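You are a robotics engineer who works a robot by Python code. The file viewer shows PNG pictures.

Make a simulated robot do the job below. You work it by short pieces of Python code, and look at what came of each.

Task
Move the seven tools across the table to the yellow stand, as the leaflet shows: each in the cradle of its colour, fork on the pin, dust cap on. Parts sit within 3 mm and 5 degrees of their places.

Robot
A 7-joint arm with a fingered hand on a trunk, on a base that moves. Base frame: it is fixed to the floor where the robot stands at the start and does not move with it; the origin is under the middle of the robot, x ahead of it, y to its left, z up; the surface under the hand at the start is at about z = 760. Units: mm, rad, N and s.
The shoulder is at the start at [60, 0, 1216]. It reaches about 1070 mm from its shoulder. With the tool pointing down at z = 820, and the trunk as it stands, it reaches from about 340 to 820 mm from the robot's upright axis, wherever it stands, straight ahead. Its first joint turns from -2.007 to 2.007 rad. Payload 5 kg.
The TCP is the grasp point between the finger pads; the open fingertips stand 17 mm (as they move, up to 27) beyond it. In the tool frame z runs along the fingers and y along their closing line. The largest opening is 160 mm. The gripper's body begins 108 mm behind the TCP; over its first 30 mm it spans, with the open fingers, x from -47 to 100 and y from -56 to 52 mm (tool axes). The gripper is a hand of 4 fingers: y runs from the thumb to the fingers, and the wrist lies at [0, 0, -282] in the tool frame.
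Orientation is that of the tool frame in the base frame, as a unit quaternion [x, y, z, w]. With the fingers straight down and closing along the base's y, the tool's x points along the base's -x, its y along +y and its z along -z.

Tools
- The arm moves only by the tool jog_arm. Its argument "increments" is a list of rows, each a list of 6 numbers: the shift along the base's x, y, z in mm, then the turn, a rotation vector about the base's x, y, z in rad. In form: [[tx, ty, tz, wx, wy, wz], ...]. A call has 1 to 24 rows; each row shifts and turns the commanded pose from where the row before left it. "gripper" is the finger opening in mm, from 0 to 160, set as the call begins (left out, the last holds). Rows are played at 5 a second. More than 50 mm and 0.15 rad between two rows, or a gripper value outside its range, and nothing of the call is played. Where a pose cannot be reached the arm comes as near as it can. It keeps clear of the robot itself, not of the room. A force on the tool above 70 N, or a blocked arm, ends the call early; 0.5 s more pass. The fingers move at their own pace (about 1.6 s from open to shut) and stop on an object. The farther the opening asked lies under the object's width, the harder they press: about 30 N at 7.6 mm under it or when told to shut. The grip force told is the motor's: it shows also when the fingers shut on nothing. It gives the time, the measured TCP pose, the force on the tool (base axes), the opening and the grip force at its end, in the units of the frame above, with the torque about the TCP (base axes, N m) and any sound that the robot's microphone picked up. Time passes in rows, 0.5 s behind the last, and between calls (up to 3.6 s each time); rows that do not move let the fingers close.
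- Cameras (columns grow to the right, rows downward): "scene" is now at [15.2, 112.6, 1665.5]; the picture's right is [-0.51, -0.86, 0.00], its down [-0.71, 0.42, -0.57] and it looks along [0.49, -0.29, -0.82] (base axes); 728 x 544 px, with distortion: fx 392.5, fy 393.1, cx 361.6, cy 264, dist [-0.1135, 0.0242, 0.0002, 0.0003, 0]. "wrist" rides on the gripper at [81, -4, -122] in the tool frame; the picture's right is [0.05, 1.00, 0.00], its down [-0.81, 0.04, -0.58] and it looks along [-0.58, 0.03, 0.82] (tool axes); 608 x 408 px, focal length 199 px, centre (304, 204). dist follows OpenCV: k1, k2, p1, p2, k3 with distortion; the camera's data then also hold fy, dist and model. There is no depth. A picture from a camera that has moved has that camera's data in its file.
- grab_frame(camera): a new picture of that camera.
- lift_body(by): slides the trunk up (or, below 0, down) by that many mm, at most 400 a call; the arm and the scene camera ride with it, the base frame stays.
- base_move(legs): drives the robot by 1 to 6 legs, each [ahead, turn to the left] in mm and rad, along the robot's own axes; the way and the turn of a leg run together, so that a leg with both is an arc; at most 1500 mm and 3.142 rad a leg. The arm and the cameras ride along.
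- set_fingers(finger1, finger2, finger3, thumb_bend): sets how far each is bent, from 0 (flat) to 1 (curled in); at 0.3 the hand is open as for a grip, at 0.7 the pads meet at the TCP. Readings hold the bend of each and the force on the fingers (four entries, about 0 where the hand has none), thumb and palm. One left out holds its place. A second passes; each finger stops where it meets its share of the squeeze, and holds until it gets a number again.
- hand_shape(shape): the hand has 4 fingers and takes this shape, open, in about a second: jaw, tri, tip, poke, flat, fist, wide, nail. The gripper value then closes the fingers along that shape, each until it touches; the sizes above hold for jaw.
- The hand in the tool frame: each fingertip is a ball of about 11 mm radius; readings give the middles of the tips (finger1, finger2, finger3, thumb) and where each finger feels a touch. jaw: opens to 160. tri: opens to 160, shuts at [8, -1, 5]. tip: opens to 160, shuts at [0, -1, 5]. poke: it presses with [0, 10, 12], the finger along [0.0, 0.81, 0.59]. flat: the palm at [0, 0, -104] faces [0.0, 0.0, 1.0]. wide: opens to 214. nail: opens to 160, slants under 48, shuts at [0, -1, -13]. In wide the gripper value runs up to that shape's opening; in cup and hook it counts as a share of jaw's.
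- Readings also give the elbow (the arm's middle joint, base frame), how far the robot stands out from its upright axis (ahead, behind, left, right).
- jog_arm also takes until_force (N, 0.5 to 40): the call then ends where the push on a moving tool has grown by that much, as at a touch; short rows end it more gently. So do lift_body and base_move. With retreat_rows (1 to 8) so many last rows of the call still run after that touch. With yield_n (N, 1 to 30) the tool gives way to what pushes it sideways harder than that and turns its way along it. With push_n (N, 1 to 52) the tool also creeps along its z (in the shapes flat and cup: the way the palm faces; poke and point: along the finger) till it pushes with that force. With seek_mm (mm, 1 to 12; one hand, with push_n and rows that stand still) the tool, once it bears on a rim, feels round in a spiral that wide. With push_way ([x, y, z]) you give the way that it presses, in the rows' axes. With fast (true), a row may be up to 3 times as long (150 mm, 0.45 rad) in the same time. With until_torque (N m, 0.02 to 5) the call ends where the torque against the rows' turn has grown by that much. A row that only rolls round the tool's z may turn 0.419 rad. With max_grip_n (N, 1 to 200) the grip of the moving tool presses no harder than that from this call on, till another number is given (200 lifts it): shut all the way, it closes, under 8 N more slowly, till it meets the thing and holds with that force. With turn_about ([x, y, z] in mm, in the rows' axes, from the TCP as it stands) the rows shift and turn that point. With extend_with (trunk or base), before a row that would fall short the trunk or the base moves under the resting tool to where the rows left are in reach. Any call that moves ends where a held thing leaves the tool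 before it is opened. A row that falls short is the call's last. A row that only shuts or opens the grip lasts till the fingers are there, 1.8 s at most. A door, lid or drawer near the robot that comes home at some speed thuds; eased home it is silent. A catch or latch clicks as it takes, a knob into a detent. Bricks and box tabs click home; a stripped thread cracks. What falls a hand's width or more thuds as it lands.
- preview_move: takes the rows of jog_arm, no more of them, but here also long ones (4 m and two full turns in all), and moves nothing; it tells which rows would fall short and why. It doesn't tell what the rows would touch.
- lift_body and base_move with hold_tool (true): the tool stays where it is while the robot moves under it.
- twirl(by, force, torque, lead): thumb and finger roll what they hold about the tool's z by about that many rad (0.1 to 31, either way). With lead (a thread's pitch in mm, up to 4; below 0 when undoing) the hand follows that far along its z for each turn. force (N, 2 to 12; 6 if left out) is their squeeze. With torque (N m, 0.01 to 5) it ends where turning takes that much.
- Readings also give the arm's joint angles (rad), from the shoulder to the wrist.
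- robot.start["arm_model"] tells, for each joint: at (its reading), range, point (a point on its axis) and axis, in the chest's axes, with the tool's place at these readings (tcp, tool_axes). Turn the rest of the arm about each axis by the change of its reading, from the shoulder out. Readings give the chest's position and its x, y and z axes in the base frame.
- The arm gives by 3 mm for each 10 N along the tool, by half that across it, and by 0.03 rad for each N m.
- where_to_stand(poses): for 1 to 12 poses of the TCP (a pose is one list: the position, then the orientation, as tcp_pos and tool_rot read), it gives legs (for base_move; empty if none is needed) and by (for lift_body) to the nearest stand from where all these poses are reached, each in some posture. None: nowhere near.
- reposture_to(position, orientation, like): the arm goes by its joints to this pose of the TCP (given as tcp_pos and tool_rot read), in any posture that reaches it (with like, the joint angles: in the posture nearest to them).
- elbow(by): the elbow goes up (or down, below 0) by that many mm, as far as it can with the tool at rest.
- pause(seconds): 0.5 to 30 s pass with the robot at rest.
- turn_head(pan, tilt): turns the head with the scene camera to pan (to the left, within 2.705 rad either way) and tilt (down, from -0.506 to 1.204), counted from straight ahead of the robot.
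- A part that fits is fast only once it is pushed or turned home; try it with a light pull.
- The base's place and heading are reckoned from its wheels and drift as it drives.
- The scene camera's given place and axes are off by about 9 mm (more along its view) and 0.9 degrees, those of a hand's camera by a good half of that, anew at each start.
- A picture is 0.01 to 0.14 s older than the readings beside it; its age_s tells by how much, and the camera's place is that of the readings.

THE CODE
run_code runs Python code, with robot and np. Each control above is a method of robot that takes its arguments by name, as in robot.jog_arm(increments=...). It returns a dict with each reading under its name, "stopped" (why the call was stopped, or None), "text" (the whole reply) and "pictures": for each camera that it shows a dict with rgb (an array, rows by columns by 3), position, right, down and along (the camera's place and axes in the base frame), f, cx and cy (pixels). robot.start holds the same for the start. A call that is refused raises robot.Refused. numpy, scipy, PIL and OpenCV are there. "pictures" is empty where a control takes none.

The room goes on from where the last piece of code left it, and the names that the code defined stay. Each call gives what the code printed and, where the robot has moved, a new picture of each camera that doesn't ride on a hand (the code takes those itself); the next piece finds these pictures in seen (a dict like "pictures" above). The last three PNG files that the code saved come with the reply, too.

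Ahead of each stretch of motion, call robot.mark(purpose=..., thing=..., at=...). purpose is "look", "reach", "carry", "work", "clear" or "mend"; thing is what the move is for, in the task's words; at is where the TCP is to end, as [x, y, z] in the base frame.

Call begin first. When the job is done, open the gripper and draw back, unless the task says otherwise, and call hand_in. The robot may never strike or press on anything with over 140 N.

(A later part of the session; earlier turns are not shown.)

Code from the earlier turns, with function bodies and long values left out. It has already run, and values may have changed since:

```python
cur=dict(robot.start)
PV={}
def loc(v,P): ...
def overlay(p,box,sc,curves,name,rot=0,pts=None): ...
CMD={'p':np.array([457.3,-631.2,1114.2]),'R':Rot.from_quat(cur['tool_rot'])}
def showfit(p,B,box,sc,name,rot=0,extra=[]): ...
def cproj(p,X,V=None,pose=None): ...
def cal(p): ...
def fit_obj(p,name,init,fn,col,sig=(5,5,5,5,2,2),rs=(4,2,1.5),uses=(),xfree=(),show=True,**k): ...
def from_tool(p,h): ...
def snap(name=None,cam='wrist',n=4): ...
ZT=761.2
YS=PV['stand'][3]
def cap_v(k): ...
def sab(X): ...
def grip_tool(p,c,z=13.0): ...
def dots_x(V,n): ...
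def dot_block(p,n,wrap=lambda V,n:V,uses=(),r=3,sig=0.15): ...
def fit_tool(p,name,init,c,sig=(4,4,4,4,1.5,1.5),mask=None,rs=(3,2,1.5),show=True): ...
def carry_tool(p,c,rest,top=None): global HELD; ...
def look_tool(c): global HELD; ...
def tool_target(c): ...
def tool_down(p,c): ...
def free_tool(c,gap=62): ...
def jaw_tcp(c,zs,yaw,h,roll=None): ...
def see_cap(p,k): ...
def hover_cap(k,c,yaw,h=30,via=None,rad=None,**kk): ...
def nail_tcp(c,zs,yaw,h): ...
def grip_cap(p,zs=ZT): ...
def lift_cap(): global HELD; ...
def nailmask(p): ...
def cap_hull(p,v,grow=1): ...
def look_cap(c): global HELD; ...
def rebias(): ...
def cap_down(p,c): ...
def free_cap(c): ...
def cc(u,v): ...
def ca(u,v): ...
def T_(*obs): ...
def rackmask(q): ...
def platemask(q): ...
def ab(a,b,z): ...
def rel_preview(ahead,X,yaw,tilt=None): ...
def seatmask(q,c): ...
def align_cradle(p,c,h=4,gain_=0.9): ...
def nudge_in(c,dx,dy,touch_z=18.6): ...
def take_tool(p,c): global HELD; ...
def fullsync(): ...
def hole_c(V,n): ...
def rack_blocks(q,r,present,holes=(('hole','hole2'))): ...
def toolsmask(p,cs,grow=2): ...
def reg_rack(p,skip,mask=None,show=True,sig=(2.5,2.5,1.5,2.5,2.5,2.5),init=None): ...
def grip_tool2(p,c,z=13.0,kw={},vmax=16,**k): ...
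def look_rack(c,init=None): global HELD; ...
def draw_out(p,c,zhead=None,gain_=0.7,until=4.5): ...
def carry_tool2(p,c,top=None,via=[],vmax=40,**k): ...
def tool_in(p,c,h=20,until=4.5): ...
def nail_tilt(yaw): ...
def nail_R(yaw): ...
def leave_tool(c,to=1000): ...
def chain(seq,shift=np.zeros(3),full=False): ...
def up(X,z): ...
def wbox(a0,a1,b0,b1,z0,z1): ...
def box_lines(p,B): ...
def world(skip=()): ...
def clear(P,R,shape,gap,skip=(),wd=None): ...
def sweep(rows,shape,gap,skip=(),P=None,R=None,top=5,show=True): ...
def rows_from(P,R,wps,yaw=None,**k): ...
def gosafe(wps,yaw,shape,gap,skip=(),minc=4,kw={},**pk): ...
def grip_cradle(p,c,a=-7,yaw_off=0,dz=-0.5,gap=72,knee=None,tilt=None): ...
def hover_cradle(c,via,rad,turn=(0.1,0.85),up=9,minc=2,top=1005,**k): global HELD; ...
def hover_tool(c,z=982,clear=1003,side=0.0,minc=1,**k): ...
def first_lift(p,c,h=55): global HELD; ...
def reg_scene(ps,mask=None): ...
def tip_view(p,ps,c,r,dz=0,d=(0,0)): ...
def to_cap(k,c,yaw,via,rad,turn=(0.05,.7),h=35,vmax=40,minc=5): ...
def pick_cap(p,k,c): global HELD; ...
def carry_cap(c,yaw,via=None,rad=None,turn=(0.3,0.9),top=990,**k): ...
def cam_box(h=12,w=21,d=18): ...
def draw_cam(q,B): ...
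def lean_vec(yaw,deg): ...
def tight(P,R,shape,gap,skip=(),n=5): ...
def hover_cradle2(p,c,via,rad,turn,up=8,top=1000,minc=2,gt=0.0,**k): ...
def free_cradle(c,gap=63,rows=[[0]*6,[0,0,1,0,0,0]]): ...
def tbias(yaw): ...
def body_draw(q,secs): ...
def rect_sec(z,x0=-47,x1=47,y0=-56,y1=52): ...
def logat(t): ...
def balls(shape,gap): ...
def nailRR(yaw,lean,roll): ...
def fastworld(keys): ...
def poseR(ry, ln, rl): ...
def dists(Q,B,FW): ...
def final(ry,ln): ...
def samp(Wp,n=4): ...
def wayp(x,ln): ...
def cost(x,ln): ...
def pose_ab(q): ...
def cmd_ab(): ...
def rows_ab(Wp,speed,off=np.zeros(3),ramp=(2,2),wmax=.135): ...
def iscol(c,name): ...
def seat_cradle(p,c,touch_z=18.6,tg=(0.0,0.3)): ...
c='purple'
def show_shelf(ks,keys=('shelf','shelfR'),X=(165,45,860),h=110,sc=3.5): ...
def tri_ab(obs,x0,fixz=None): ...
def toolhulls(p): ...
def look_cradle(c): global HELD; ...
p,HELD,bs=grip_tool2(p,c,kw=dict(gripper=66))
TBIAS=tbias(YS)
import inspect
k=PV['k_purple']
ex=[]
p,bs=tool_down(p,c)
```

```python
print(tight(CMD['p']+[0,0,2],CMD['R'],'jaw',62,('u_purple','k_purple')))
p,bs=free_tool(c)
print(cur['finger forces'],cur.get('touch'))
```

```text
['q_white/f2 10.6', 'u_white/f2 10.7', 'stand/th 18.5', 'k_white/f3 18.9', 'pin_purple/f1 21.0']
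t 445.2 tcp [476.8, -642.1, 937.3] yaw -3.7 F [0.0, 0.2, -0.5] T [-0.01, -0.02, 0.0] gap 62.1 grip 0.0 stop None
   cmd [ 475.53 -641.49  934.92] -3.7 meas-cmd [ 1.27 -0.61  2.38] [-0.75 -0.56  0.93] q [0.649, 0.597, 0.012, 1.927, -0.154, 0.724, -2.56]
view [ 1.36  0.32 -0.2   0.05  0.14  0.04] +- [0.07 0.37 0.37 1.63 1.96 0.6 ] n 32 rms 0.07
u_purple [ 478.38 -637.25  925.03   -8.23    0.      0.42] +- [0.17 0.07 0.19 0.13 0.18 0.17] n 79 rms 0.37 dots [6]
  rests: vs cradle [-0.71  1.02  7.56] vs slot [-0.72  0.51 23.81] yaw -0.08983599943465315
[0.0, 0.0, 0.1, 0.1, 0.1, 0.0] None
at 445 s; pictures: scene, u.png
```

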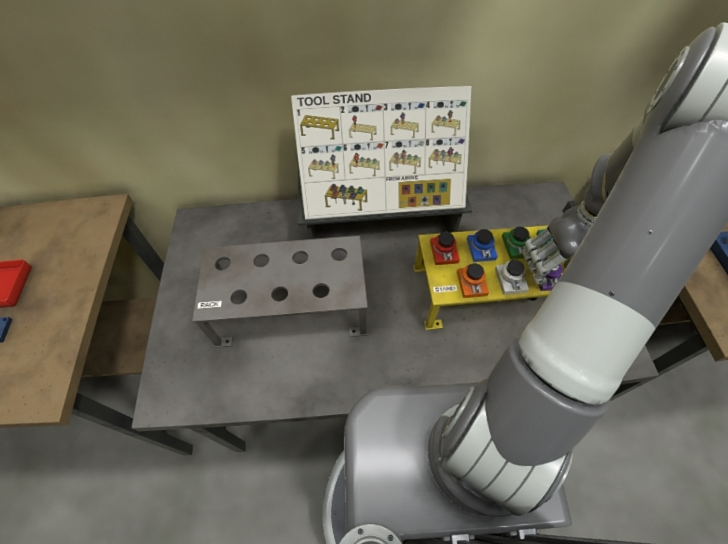

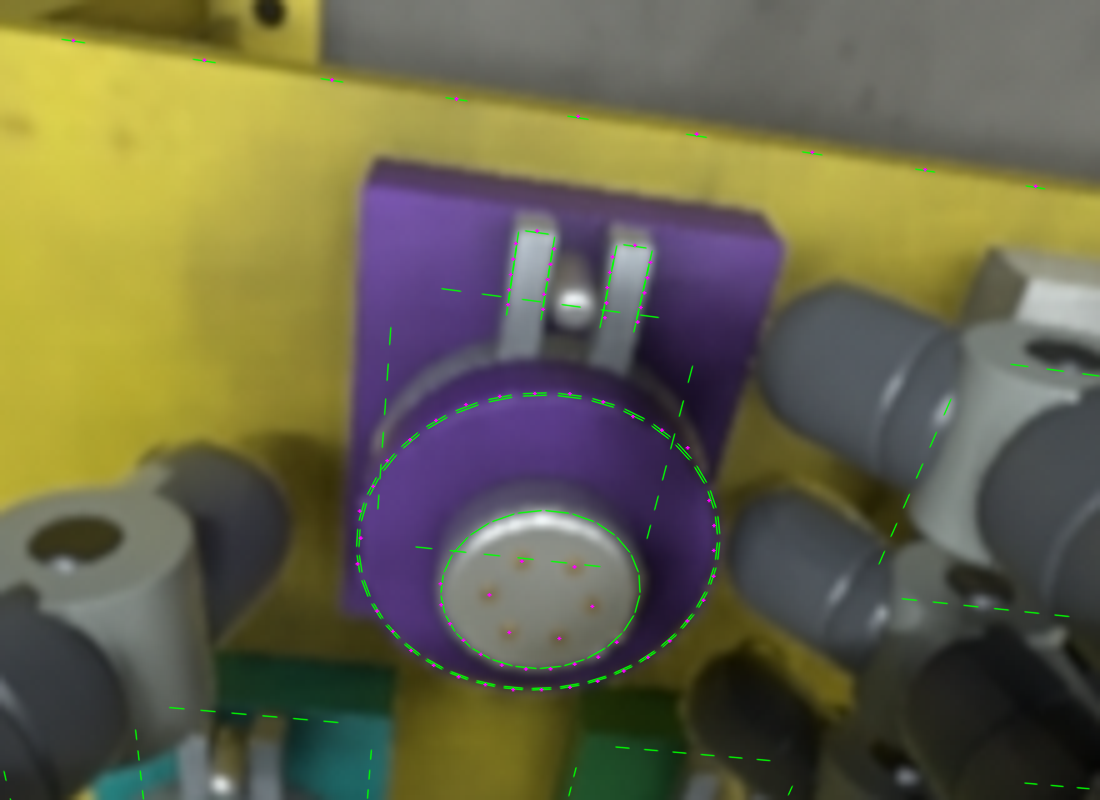

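```python
u=PV['u_purple']; print(np.degrees(CMD['yaw']), YS, cur['joints'] if 'joints' in cur else list(cur.keys()))
for rel in range(-180,181,15):
    y=np.radians(YS+rel)
    print(rel,tight(np.array([u[0],u[1],936]),nail_R(y),'nail',34,('q_purple','u_purple'),3),tight(np.array([u[0],u[1],936]),nail_R(y),'nail',48,('q_purple','u_purple'),3))
F=cap_v('F')
print(F)
for rel in range(-180,181,15):
    y=np.radians(YS+rel)
    print(rel,tight(nail_tcp(F,ZT,y,0),nail_R(y),'nail',48,('capF',),4))
```

```text
-3.7309733605520066 -8.144060718744859 ['stopped', 'text', 't', 'tcp_pos', 'tool_rot', 'force', 'mean force', 'ft_torque', 'finger_gap', 'grip_force', 'shape', 'bend', 'finger forces', 'fingertips', 'joint angles', 'elbow', "joints allow a turn about the tool's z of", 'trunk travel left (down, up)', 'robot x, y, heading', 'stands out', 'chest position', 'chest axes', 'head pan, tilt', 'pictures']
-180 ['q_white/th 4.3', 'u_white/th 9.0', 'k_purple/th 19.8'] ['q_white/th -1.6', 'u_white/th 6.4', 'k_purple/th 20.9']
-165 ['k_teal/f1 8.6', 'q_white/th 8.7', 'u_white/th 11.7'] ['q_white/th 4.4', 'u_white/th 8.6', 'k_purple/th 20.6']
-150 ['u_teal/f1 -6.2', 'q_teal/f1 -1.9', 'k_teal/f1 5.9'] ['q_teal/f1 10.5', 'u_teal/f1 13.9', 'u_white/th 17.6']
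-135 ['q_teal/f1 -18.2', 'u_teal/f1 -14.1', 'k_teal/f1 5.9'] ['q_teal/f1 -7.6', 'u_teal/f1 4.5', 'pin_purple/th 18.1']
-120 ['u_teal/f1 -12.0', 'q_teal/f1 -5.6', 'k_teal/f1 5.9'] ['q_teal/f1 -2.8', 'u_teal/f1 4.6', 'pin_purple/th 12.1']
-105 ['q_teal/f3 -17.2', 'u_teal/f3 -14.1', 'u_green/f1 5.1'] ['q_teal/f3 -9.4', 'u_teal/f3 4.5', 'pin_purple/th 7.3']
-90 ['q_green/f1 -14.8', 'u_green/f1 -14.1', 'u_teal/f3 -14.1'] ['q_green/f1 -1.0', 'q_teal/f3 -0.6', 'u_green/f1 5.5']
-75 ['q_green/f1 -16.9', 'u_green/f1 -14.1', 'k_green/f1 5.9'] ['q_green/f1 -9.0', 'u_green/f1 4.5', 'pin_purple/th 7.0']
-60 ['u_green/f3 -12.8', 'q_green/f3 -6.4', 'k_green/f1 5.9'] ['q_green/f3 -3.1', 'u_green/f3 4.6', 'pin_purple/th 11.6']
-45 ['q_green/f3 -18.2', 'u_green/f3 -14.1', 'k_green/f3 5.9'] ['q_green/f3 -6.9', 'u_green/f3 4.5', 'u_blue/f1 13.0']
-30 ['u_white/f1 -14.1', 'q_white/f1 -12.0', 'u_green/f3 -5.8'] ['q_white/f1 8.0', 'q_green/f3 11.1', 'u_white/f1 13.6']
-15 ['q_white/f1 -18.2', 'u_white/f1 -14.1', 'k_white/f1 5.9'] ['q_white/f1 0.1', 'u_white/f1 6.3', 'u_blue/f3 14.3']
0 ['pin_white/f1 -7.6', 'u_white/f3 -7.6', 'q_white/f3 -3.0'] ['q_white/f2 2.6', 'u_white/f2 10.1', 'k_purple/th 20.7']
15 ['q_white/f3 -18.2', 'u_white/f3 -14.1', 'k_white/f3 5.9'] ['q_white/f3 0.1', 'u_white/f3 6.3', 'k_purple/th 20.4']
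30 ['u_white/f3 -13.0', 'q_white/f3 -10.5', 'pin_white/f3 -2.4'] ['q_white/f3 8.9', 'u_white/f3 14.4', 'k_purple/th 19.8']
45 ['pin_white/f3 -0.2', 'k_white/f3 6.8', 'u_white/f3 10.1'] ['pin_teal/th 15.8', 'pin_purple/f2 18.1', 'q_teal/th 18.2']
60 ['pin_purple/f2 11.4', 'q_teal/th 15.4', 'pin_teal/th 18.4'] ['q_teal/th 10.9', 'pin_purple/f2 12.6', 'u_teal/th 13.2']
75 ['pin_purple/f2 8.4', 'q_teal/th 17.5', 'k_purple/th 19.8'] ['pin_purple/f2 8.7', 'q_teal/th 13.4', 'u_teal/th 15.0']
90 ['pin_purple/f2 7.9', 'k_purple/th 19.8', 'q_green/th 26.5'] ['pin_purple/f2 7.9', 'k_purple/th 20.6', 'u_green/th 23.0']
105 ['pin_purple/f2 8.3', 'q_green/th 17.0', 'u_green/th 19.6'] ['pin_purple/f2 8.5', 'q_green/th 12.9', 'u_green/th 14.6']
120 ['pin_purple/f2 11.1', 'q_green/th 15.1', 'pin_green/th 18.0'] ['q_green/th 10.7', 'pin_purple/f2 12.2', 'u_green/th 13.0']
135 ['pin_purple/f2 15.6', 'pin_green/th 18.7', 'k_purple/th 19.8'] ['pin_green/th 15.8', 'pin_purple/f2 17.5', 'q_green/th 18.2']
150 ['u_white/th 19.2', 'q_white/th 19.4', 'k_purple/th 19.8'] ['u_white/th 16.8', 'q_white/th 17.0', 'k_purple/th 19.9']
165 ['q_white/th 8.2', 'u_white/th 11.4', 'k_purple/th 19.8'] ['q_white/th 3.7', 'u_white/th 8.3', 'k_purple/th 20.6']
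180 ['q_white/th 4.3', 'u_white/th 9.0', 'k_purple/th 19.8'] ['q_white/th -1.6', 'u_white/th 6.4', 'k_purple/th 20.9']
[ 333.53 -725.98  761.2     0.      0.      0.  ]
-180 ['stand/cam -14.4', 'sr-1/cam -11.7', 'k_purple/cam 58.6', 'srf-1/th 66.4']
-165 ['stand/cam -15.1', 'sr-1/cam -12.9', 'k_purple/cam 38.0', 'u_purple/cam 58.6']
-150 ['stand/cam -6.3', 'sr-1/cam 8.5', 'k_purple/cam 23.1', 'pin_purple/cam 47.0']
-135 ['stand/cam 8.2', 'sr-1/f1 17.7', 'k_purple/cam 22.6', 'pin_purple/cam 41.0']
-120 ['sr-1/f1 2.7', 'stand/body 19.4', 'srf-1/f1 31.6', 'k_purple/cam 37.1']
-105 ['sr-1/f1 -15.3', 'srf-1/f1 15.1', 'stand/body 22.2', 'k_purple/cam 57.5']
-90 ['sr-1/f1 -12.3', 'srf-1/f2 11.0', 'stand/body 27.2', 'sh_purple/f1 51.5']
-75 ['sr-1/f2 -5.0', 'srf-1/f1 6.4', 'stand/body 27.2', 'sh_purple/f1 28.4']
-60 ['sr-1/f3 -21.0', 'srf-1/f3 11.0', 'stand/body 21.3', 'sh_purple/f1 23.0']
-45 ['sr-1/f3 -7.0', 'srf-1/f3 8.1', 'stand/body 19.2', 'sh_purple/f3 25.6']
-30 ['sr-1/f3 11.4', 'stand/body 21.0', 'sh_purple/f3 24.8', 'srf-1/f3 25.7']
-15 ['stand/body 25.3', 'sr-1/f3 25.4', 'srf-1/f3 43.3', 'sh_purple/f3 45.2']
0 ['stand/box 17.1', 'sr-1/box 22.3', 'k_purple/body 59.8', 'srf-1/f3 62.6']
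15 ['stand/box 16.9', 'sr-1/box 21.3', 'k_purple/body 63.3', 'srf-1/th 69.5']
30 ['stand/box 21.8', 'sr-1/box 26.0', 'k_purple/box 58.1', 'srf-1/th 60.2']
45 ['stand/body 22.6', 'sr-1/body 26.5', 'srf-1/th 48.0', 'k_purple/box 55.4']
60 ['stand/body 17.8', 'sr-1/body 21.5', 'srf-1/th 32.9', 'k_purple/box 59.0']
75 ['sr-1/th 13.2', 'stand/body 17.6', 'srf-1/th 18.4', 'k_purple/body 64.0']
90 ['sr-1/th -7.7', 'srf-1/th 8.9', 'stand/body 20.8', 'k_purple/body 58.8']
105 ['sr-1/th -12.7', 'srf-1/th 9.7', 'stand/body 20.0', 'k_purple/body 57.0']
120 ['sr-1/th 1.3', 'srf-1/th 14.9', 'stand/body 17.1', 'sh_purple/th 58.2']
135 ['stand/body 18.7', 'sr-1/body 21.7', 'srf-1/th 23.7', 'sh_purple/th 57.0']
150 ['stand/body 23.0', 'sr-1/body 26.0', 'srf-1/th 35.8', 'k_purple/body 57.6']
165 ['stand/cam 7.3', 'sr-1/cam 10.3', 'srf-1/th 50.7', 'k_purple/body 57.3']
180 ['stand/cam -14.4', 'sr-1/cam -11.7', 'k_purple/cam 58.6', 'srf-1/th 66.4']
at 445 s; pictures: none, as the robot has not moved
```

```python
for rel in (48,50,52,54,56,58):
    y=np.radians(YS+rel)
    print(rel,tight(np.array([u[0],u[1],936]),nail_R(y),'nail',34,('q_purple','u_purple'),3),tight(np.array([u[0],u[1],936]),nail_R(y),'nail',48,('q_purple','u_purple'),2))
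def route(r1,r2):
    y1=np.radians(YS+r1); y2=np.radians(YS+r2); T=nail_tcp(F,ZT,y1,0)
    return chain([((u[0],u[1],992),np.degrees(CMD['yaw'])),((T[0],T[1],990),YS+r1,nail_tilt(y1)),(T,YS+r1,nail_tilt(y1)),((T[0],T[1],990),YS+r1,nail_tilt(y1)),((u[0],u[1],990),YS+r2,nail_tilt(y2)),((u[0],u[1],936),YS+r2,nail_tilt(y2))])
for r1,r2 in ((0,52),(0,56),(0,60),(-210,-210),(-15,-210)):
    print('---',r1,r2); print(route(r1,r2))
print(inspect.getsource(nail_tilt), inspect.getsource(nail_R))
```

```text
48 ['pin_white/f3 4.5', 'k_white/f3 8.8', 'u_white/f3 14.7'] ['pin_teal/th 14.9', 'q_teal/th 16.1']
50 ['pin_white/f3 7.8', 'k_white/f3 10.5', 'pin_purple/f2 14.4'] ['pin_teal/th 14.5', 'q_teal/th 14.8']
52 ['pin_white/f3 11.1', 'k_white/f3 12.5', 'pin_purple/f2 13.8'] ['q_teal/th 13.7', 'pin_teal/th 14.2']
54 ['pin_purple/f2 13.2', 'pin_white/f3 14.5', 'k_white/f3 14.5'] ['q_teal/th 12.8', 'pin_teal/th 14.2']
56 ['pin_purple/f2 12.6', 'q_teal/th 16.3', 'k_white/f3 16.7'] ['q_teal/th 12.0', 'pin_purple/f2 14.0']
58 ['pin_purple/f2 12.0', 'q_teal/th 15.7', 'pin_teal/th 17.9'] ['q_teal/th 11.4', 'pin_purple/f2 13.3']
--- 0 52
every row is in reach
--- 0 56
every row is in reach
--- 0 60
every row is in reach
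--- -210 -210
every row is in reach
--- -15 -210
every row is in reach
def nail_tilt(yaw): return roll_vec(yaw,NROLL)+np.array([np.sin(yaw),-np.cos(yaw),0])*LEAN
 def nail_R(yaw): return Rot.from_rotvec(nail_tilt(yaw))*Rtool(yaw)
at 445 s; pictures: scene
```

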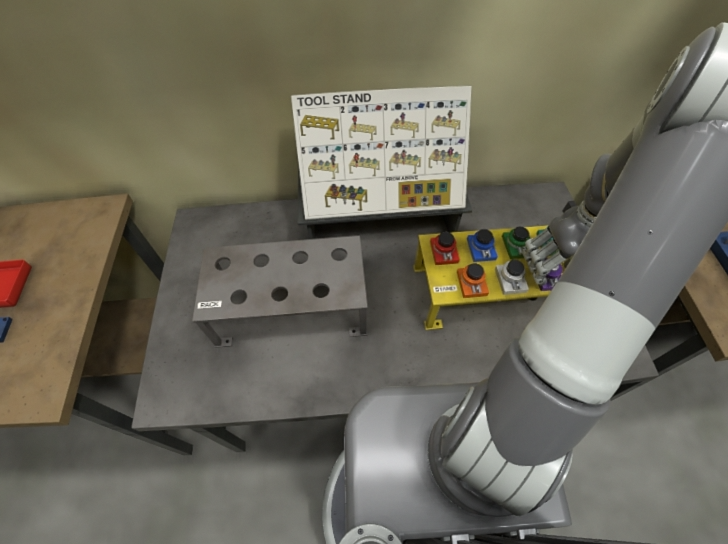

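```python
r=leave_tool(c,992)
LEAN=0
F_=sab(cap_v('F')); yaw=np.radians(YS-4)
p,bs=to_cap('F',c,yaw,[ab(F_[0],F_[1],1000)],[95],vmax=36)
```

```text
t 446.7 tcp [477.5, -640.1, 992.9] yaw -3.7 F [0.7, 0.0, 0.4] T [0.02, -0.01, -0.01] gap 62.2 grip 0.0 stop None
   cmd [ 475.63 -640.    992.  ] -3.7 meas-cmd [ 1.87 -0.1   0.9 ] [-0.75 -0.56  0.93] q [0.651, 0.49, 0.016, 1.922, -0.195, 0.855, -2.588]
  clearance ['capF/th 24.5 z795', 'stand/f3 27.4 z828', 'sr-1/f3 33.5 z795', 'k_purple/f3 37.1 z841']
t 450.5 tcp [335.3, -725.0, 795.4] yaw -11.7 F [-0.2, 0.4, 0.1] T [-0.02, -0.01, -0.01] gap 48.3 grip 0.1 stop None
   cmd [ 333.85 -724.49  795.23] -12.1 meas-cmd [ 1.45 -0.51  0.17] [ 3.5  -1.89  7.63] q [0.972, 0.895, 0.014, 1.873, -0.101, 0.457, -2.655]
[[29.8, 124.9, -14.5], [0.3, 34.0, -11.9], [-29.9, 118.0, -8.5], [0.3, -35.8, -13.9]]
h [ 333.   -726.16  761.2     0.      0.      0.  ] +- [0.06 0.07 0.   0.   0.   0.  ] n 55 rms 0.57
  vs map [-0.53 -0.18]
at 450 s; pictures: scene, w.png
```

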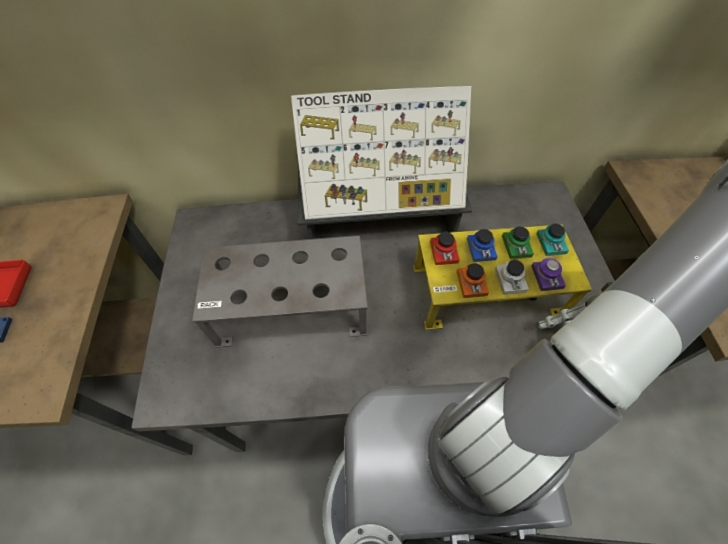

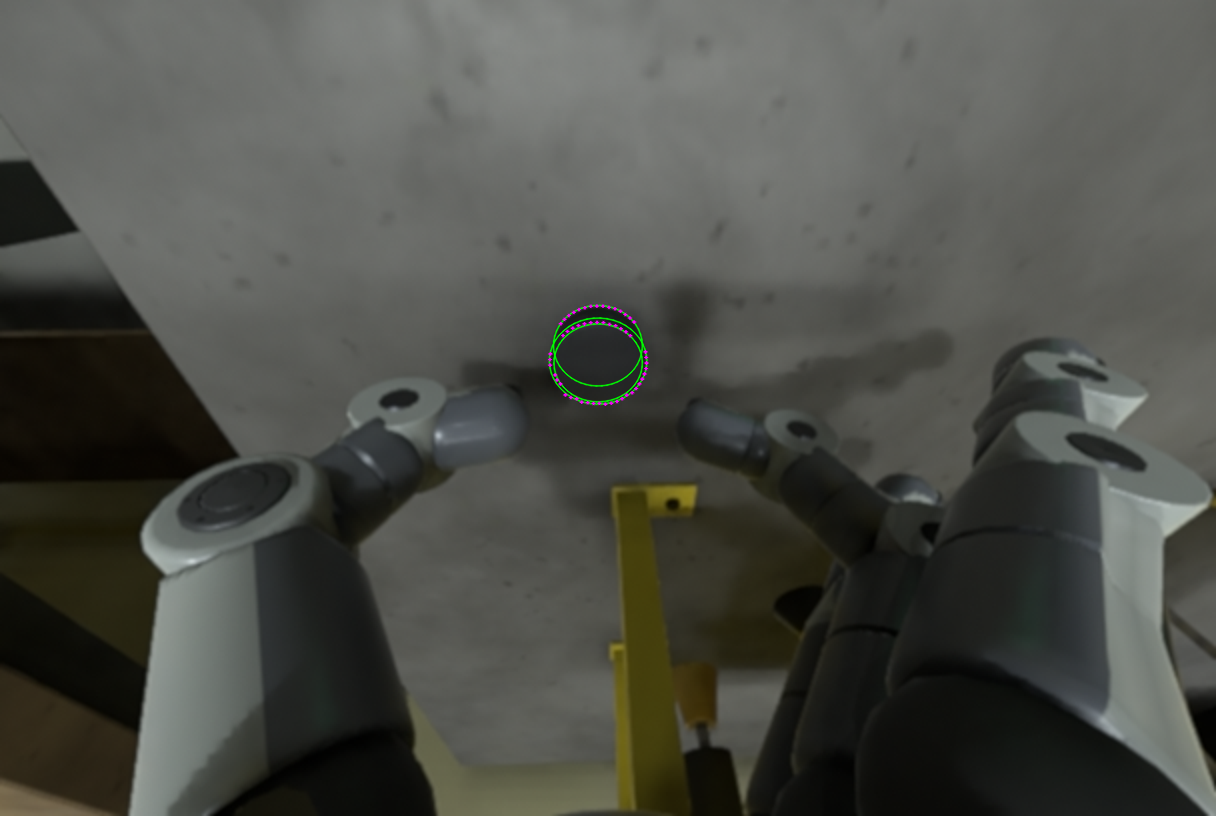

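```python
p,bs=pick_cap(p,'F',c)
print(cur['finger forces'],cur['finger_gap'],HELD)
```

```text
down [331.9, -724.4, 759.8] [-0.2, 0.4, 1.8] touched [None, None, None, [0.4, -37.2, -1.1]]
  shut [333.8, -722.3, 761.2] [0.0, 1.7, 4.7] 33.1 [2.5, 4.6, 1.6, 0.0, 4.7, 0.1] 
  touch [[30.3, 110.9, 5.0], [-0.1, 18.2, -12.3], [-29.7, 110.9, 5.5], [-1.3, -18.5, -13.0]] 
  tips [[28.9, 110.9, -4.0], [0.0, 27.6, -11.9], [-29.9, 112.0, -4.2], [0.0, -30.2, -12.8]]
h [ 335.35 -722.48  760.3     0.      1.55   -2.18] +- [0.2  0.09 0.22 0.   0.58 0.43] n 53 rms 0.68
  held [-2.29 -0.86  0.44]
t 456.2 tcp [331.4, -725.0, 795.3] yaw -11.7 F [0.2, -0.1, -0.1] T [0.0, 0.01, 0.02] gap 33.1 grip 6.0 stop None
   cmd [ 330.43 -724.42  798.2 ] -12.1 meas-cmd [ 0.97 -0.58 -2.9 ] [-0.26  0.52  7.65] q [0.986, 0.897, 0.023, 1.88, -0.12, 0.447, -2.641]
  touch [None, [-0.5, 17.7, -12.1], None, [0.6, -19.1, -12.8]] 
  tips [[30.0, 106.3, 0.8], [0.0, 27.6, -11.9], [-29.9, 108.0, -2.0], [0.0, -30.2, -12.8]] [0.0, 4.8, 0.0, 0.1, 4.9, 0.1]
h [ 334.16 -725.07  793.09   -0.06    0.05   -3.73] +- [0.27 0.11 0.29 0.   0.61 0.46] n 48 rms 0.31
  held [-3.03 -0.86  1.27]
[0.0, 4.8, 0.0, 0.1, 4.9, 0.1] 33.1 (array([-3.03, -0.86,  1.27]), array([[-0.98,  0.2 ,  0.07],
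       [ 0.2 ,  0.98,  0.01],
       [-0.06,  0.03, -1.  ]]))
at 456 s; pictures: scene, k.png
```

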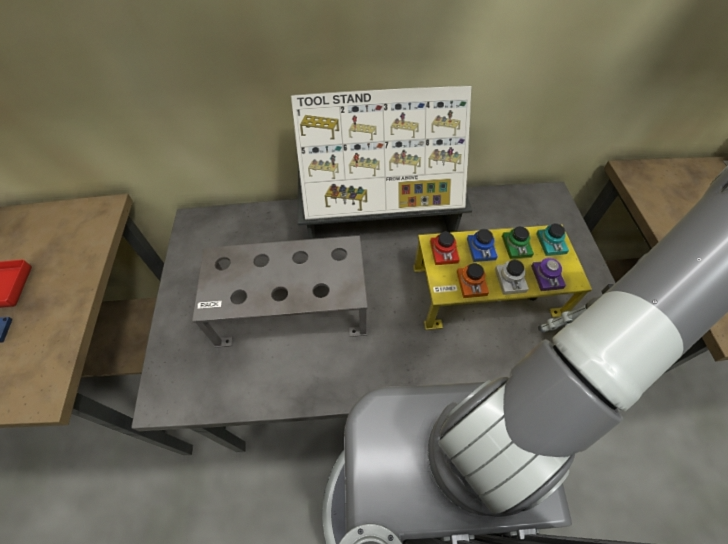

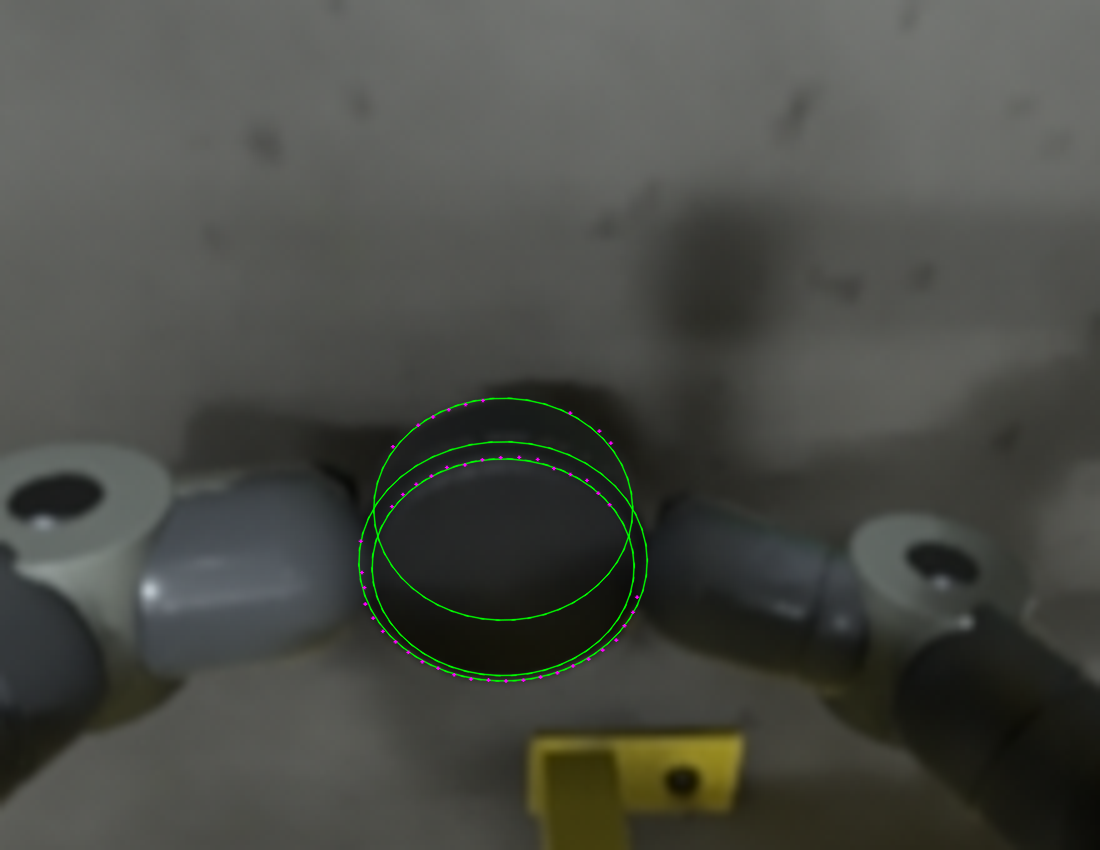

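```python
p,bs=carry_cap(c,np.radians(YS+53))
print(cur['finger forces'],cur['finger_gap'],HELD[0])
```

```text
clearance ['u_purple/th 18.5 z954', 'pin_white/f3 23.5 z954', 'pin_purple/f2 28.5 z954', 'q_teal/th 29.6 z954']
t 459.5 tcp [476.6, -637.1, 951.7] yaw 45.0 F [1.1, 0.7, -0.6] T [-0.01, 0.04, -0.01] gap 33.1 grip 6.3 stop None
   cmd [ 475.66 -638.8   954.62] 44.9 meas-cmd [ 0.94  1.7  -2.92] [-0.78  0.37  3.02] q [1.164, 0.688, 0.677, 1.918, -0.841, 0.904, -2.932]
  touch [None, [-0.6, 18.8, -12.3], None, [-0.6, -19.4, -13.2]]
view [ 1.49 -1.48  0.17 -0.32  0.03 -0.29] +- [0.19 0.33 1.47 2.48 2.39 0.78] n 28 rms 0.06
h [ 480.48 -635.44  950.71   56.74    3.3    -2.46] +- [0.17 0.19 0.25 0.   0.54 0.51] n 49 rms 0.40
u2 [ 478.39 -637.34  925.06   -8.61    0.03    0.4 ] +- [0.12 0.15 0.19 0.25 0.1  0.1 ] n 38 rms 0.40 dots []
  held [-3.73 -0.27  2.13] touch mid [ -0.6   -0.3  -12.75] cap-stud [ 2.09  1.81 25.68] [ 2.09  1.9  25.65]
[0.0, 4.8, 0.1, 0.0, 4.8, 0.0] 33.1 [-3.73 -0.27  2.13]
at 460 s; pictures: scene, k.png
```

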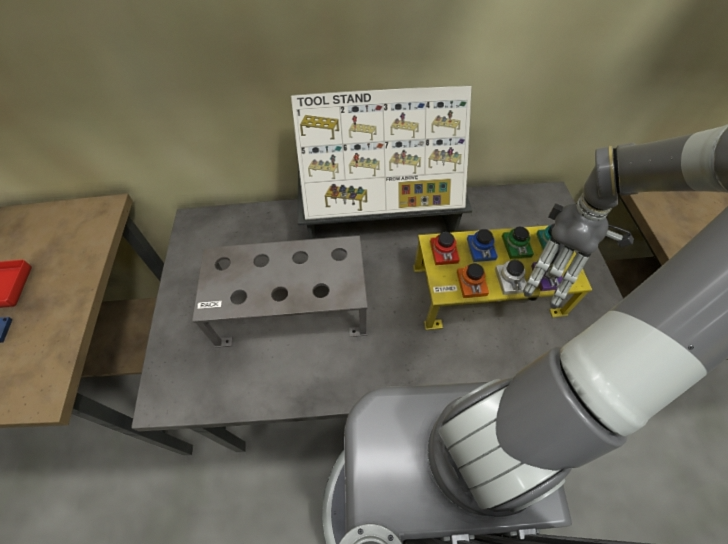

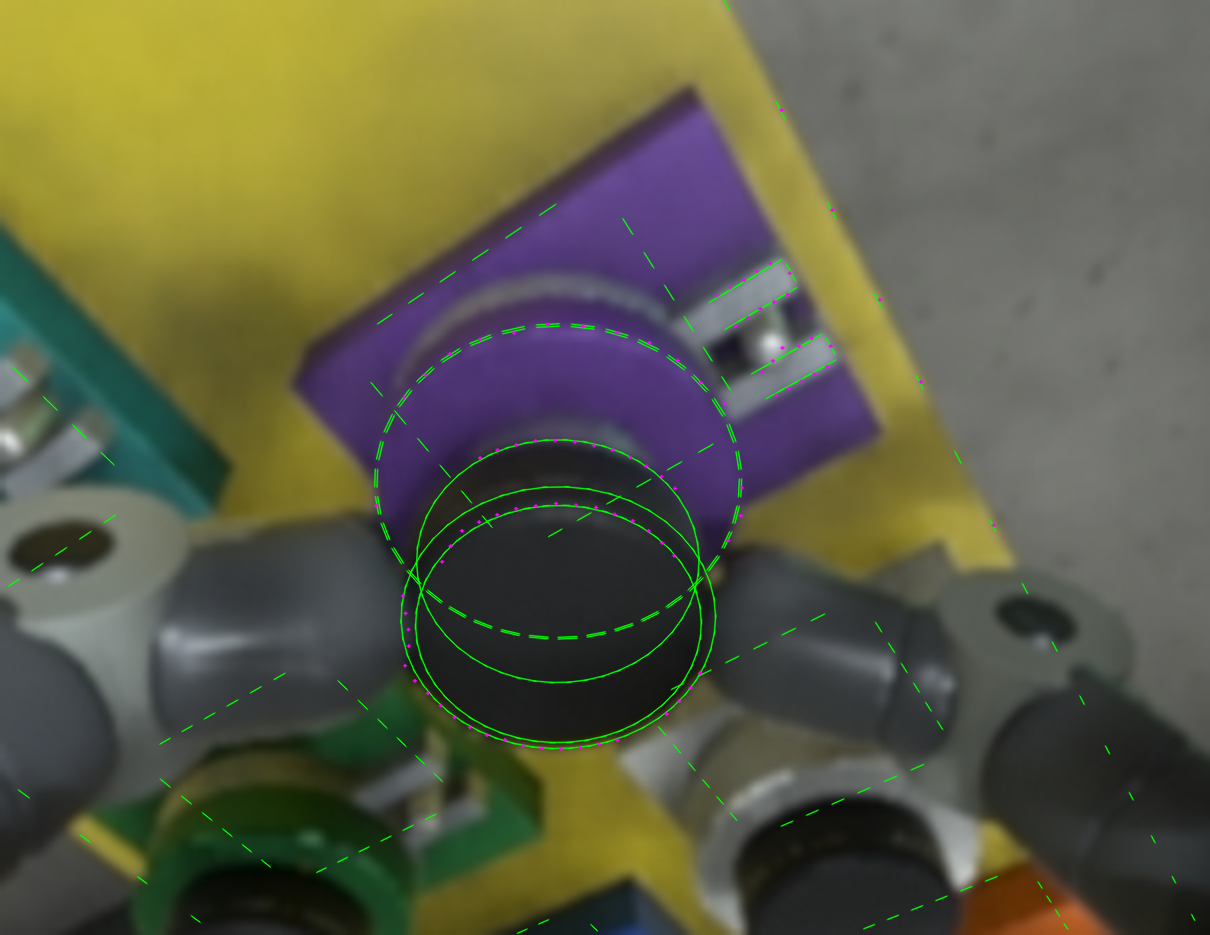

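```python
HELD=(np.array([-3.05,-0.45,1.2]),HELD[1]); PV['h']=from_tool(p,HELD); print(PV['h'],PV['h'][:3]-PV['u2'][:3])
p,bs=cap_down(p,c)
print(cur['finger forces'],cur.get('touch'))
```

```text
[ 480.15 -636.06  951.63   56.74    3.3    -2.46] [ 1.76  1.27 26.58]
  down [475.6, -639.7, 937.8] [-0.1, 1.3, -0.2] None
view [-0.28  0.07  0.01  0.03  0.72  1.42] +- [0.17 0.33 1.47 2.49 2.39 0.77] n 27 rms 0.07
h [ 479.32 -636.94  938.29   56.72    4.84   -5.74] +- [0.16 0.17 0.23 0.   0.56 0.6 ] n 51 rms 0.43
u2 [ 478.32 -637.91  925.04   -8.66    0.03    0.41] +- [0.14 0.21 0.19 0.3  0.1  0.1 ] n 32 rms 0.32 dots []
  held [-3.72 -0.62  0.24] touch mid [  0.15  -0.4  -12.85] cap-stud [ 0.93  0.31 13.26] [ 1.    0.97 13.25]
  above collar 1.0
[0.0, 5.5, 0.0, 0.0, 4.9, 0.0] [None, [0.0, 18.4, -12.4], None, [0.3, -19.2, -13.3]]
at 461 s; pictures: scene, k.png
```

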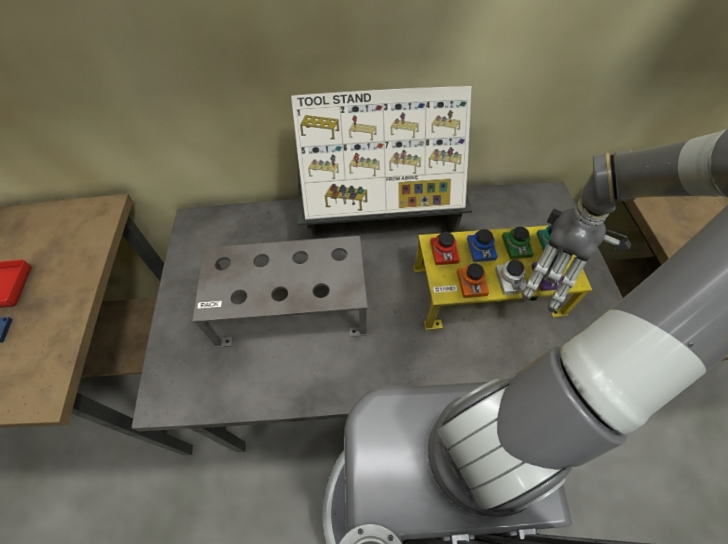

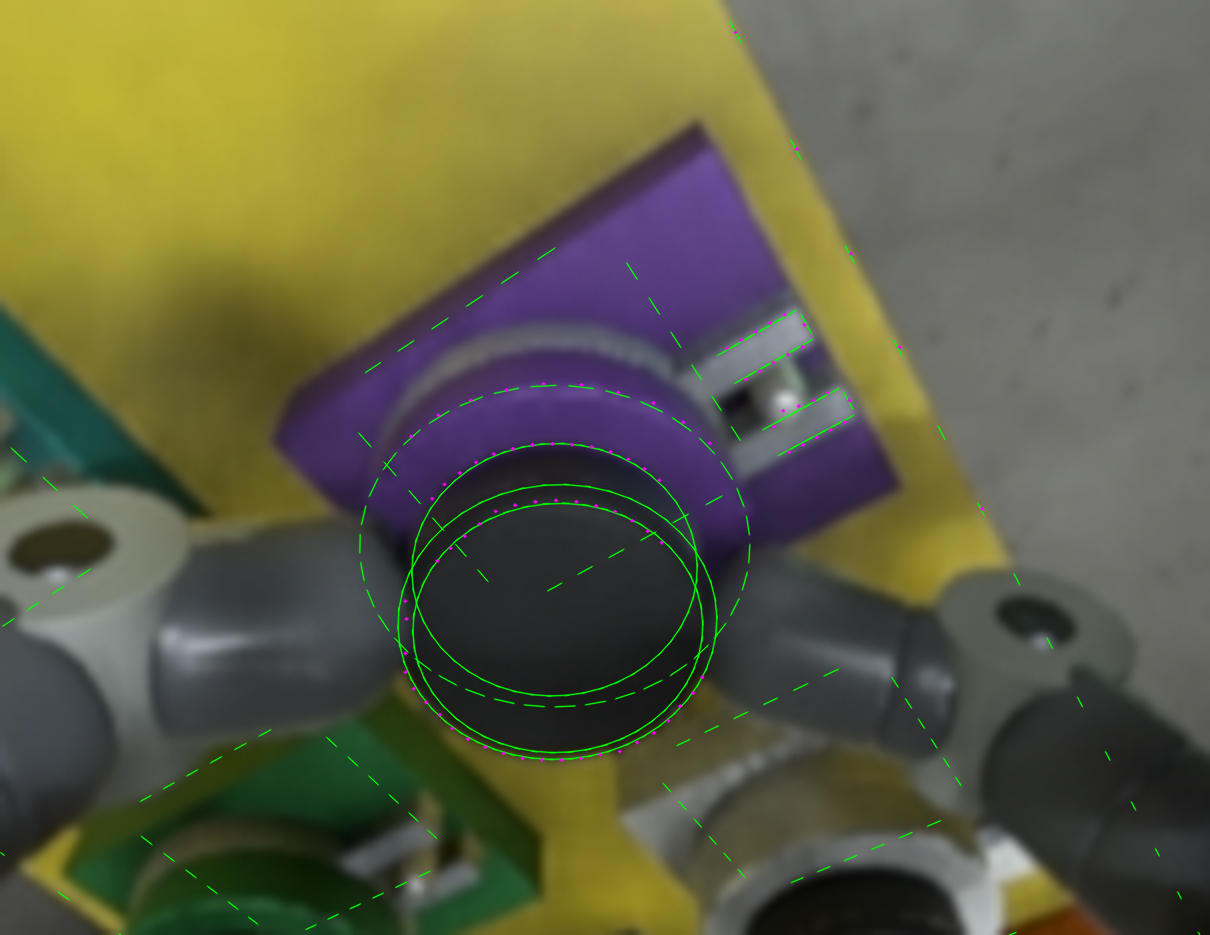

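```python
p,bs=free_cap(c)
print(cur['finger forces'],cur.get('touch'),cur['text'][-300:])
```

```text
t 463.6 tcp [474.6, -639.3, 981.5] yaw 44.9 F [0.6, -0.6, -0.4] T [-0.01, 0.0, 0.01] gap 48.4 grip 0.1 stop None
   cmd [ 473.9  -640.04  984.24] 44.9 meas-cmd [ 0.7   0.74 -2.74] [-1.87 -2.22  1.16] q [1.196, 0.634, 0.71, 1.916, -0.808, 0.96, -2.99]
view [ 0.54  0.1  -0.05  0.11 -0.07 -0.19] +- [0.22 0.28 0.57 2.17 2.32 0.82] n 33 rms 0.05
q_purple [ 478.98 -637.15  936.72    0.      1.39   -1.36] +- [0.19 0.21 0.36 0.   0.73 0.74] n 55 rms 0.33
u2 [ 478.45 -637.4   925.1    -8.58    0.02    0.4 ] +- [0.14 0.19 0.27 0.31 0.1  0.1 ] n 37 rms 0.41 dots []
  cap-tool [ 0.54  0.25 11.61] cap-slot [-0.13  0.61 35.5 ]
[0.0, 0.0, 0.0, 0.0, 0.1, 0.1] None , -0.175]
trunk travel left (down, up): [-828.0, 162.0]
robot x, y, heading: [71.2, -260.3, -0.196]
stands out: [558.0, 302.0, 345.0, 395.0]
chest position: [72.8, -256.6, 1218.5]
chest axes: [[0.9805, -0.1964, -0.0002], [0.1964, 0.9805, 0.0002], [0.0001, -0.0002, 1.0]]
head pan, tilt: [-0.028, 1.0]
at 464 s; pictures: scene, q.png
```

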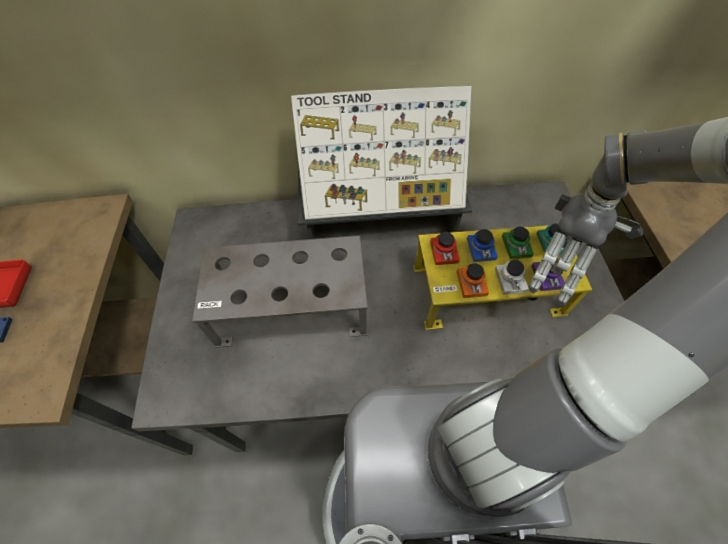

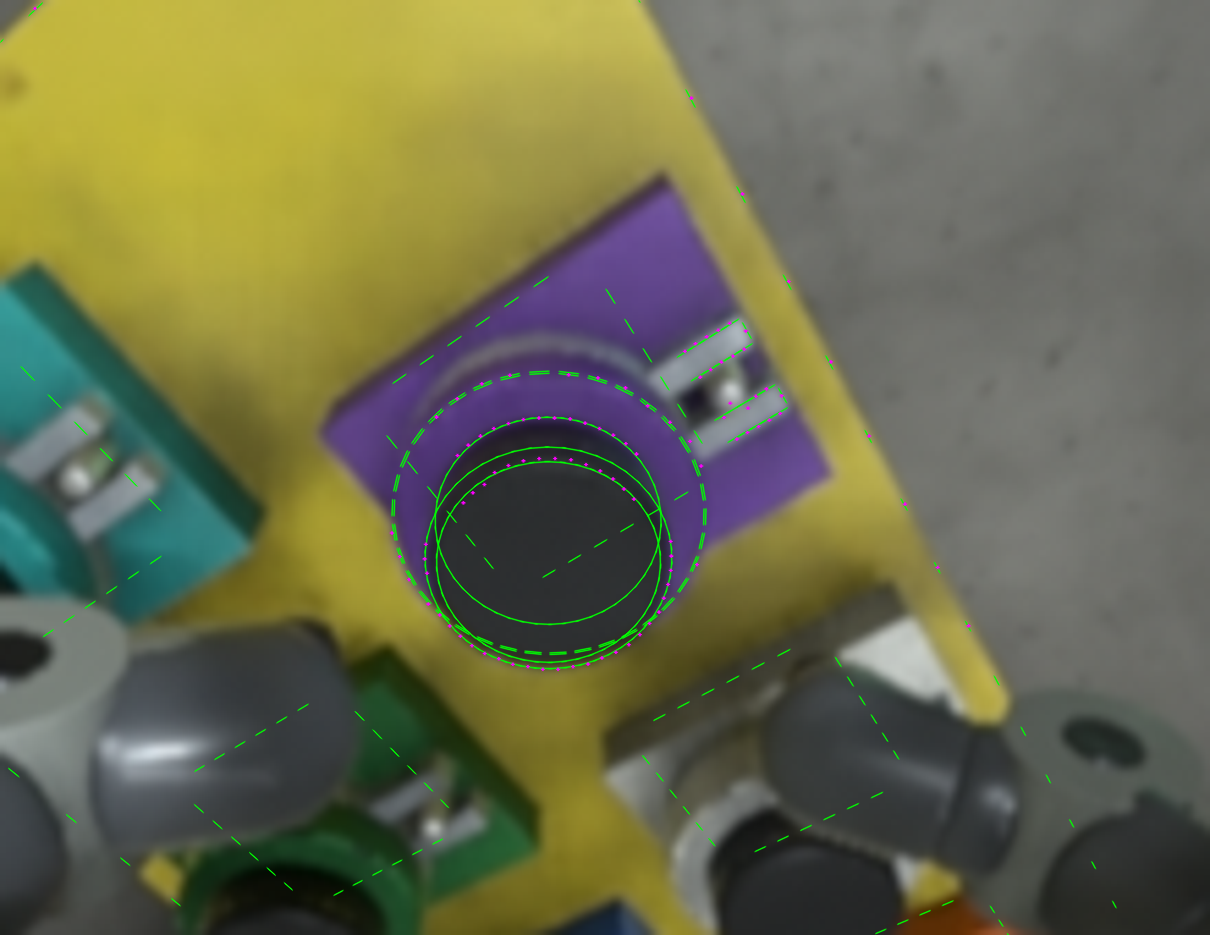

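```python
T=np.array([365,-690,1070.])
robot.mark(purpose='clear',thing='the stand with the seven tools',at=list(T))
r=gosafe([(CMD['p'][0],CMD['p'][1],1045),T],np.radians(10),'nail',48,minc=8,rad=[45],turn=(0.2,0.95),kw=dict(gripper=150),vmax=34)
p=snap(n=8); ps=snap(cam='scene',n=10)
showfit(p,[],(0,0,608,408),2.5,'w.png')
overlay(ps,(400,205,620,335),7,[],'s.png')
overlay(ps,(285,80,480,225),7,[],'l.png')
```

```text
clearance ['q_purple/th 42.8 z991', 'q_teal/th 54.1 z991', 'u_purple/th 55.4 z991', 'pin_purple/f2 64.5 z991']
t 465.8 tcp [365.7, -688.8, 1071.3] yaw 10.2 F [0.2, 0.0, 0.8] T [0.0, 0.01, -0.04] gap 148.4 grip 0.1 stop None
   cmd [ 365. -690. 1070.] 10.0 meas-cmd [0.7 1.2 1.3] [ 4.16 -1.64  3.71] q [1.496, 0.398, 0.742, 1.962, -0.62, 1.065, -2.817]
at 466 s; pictures: scene, w.png, s.png, l.png
```

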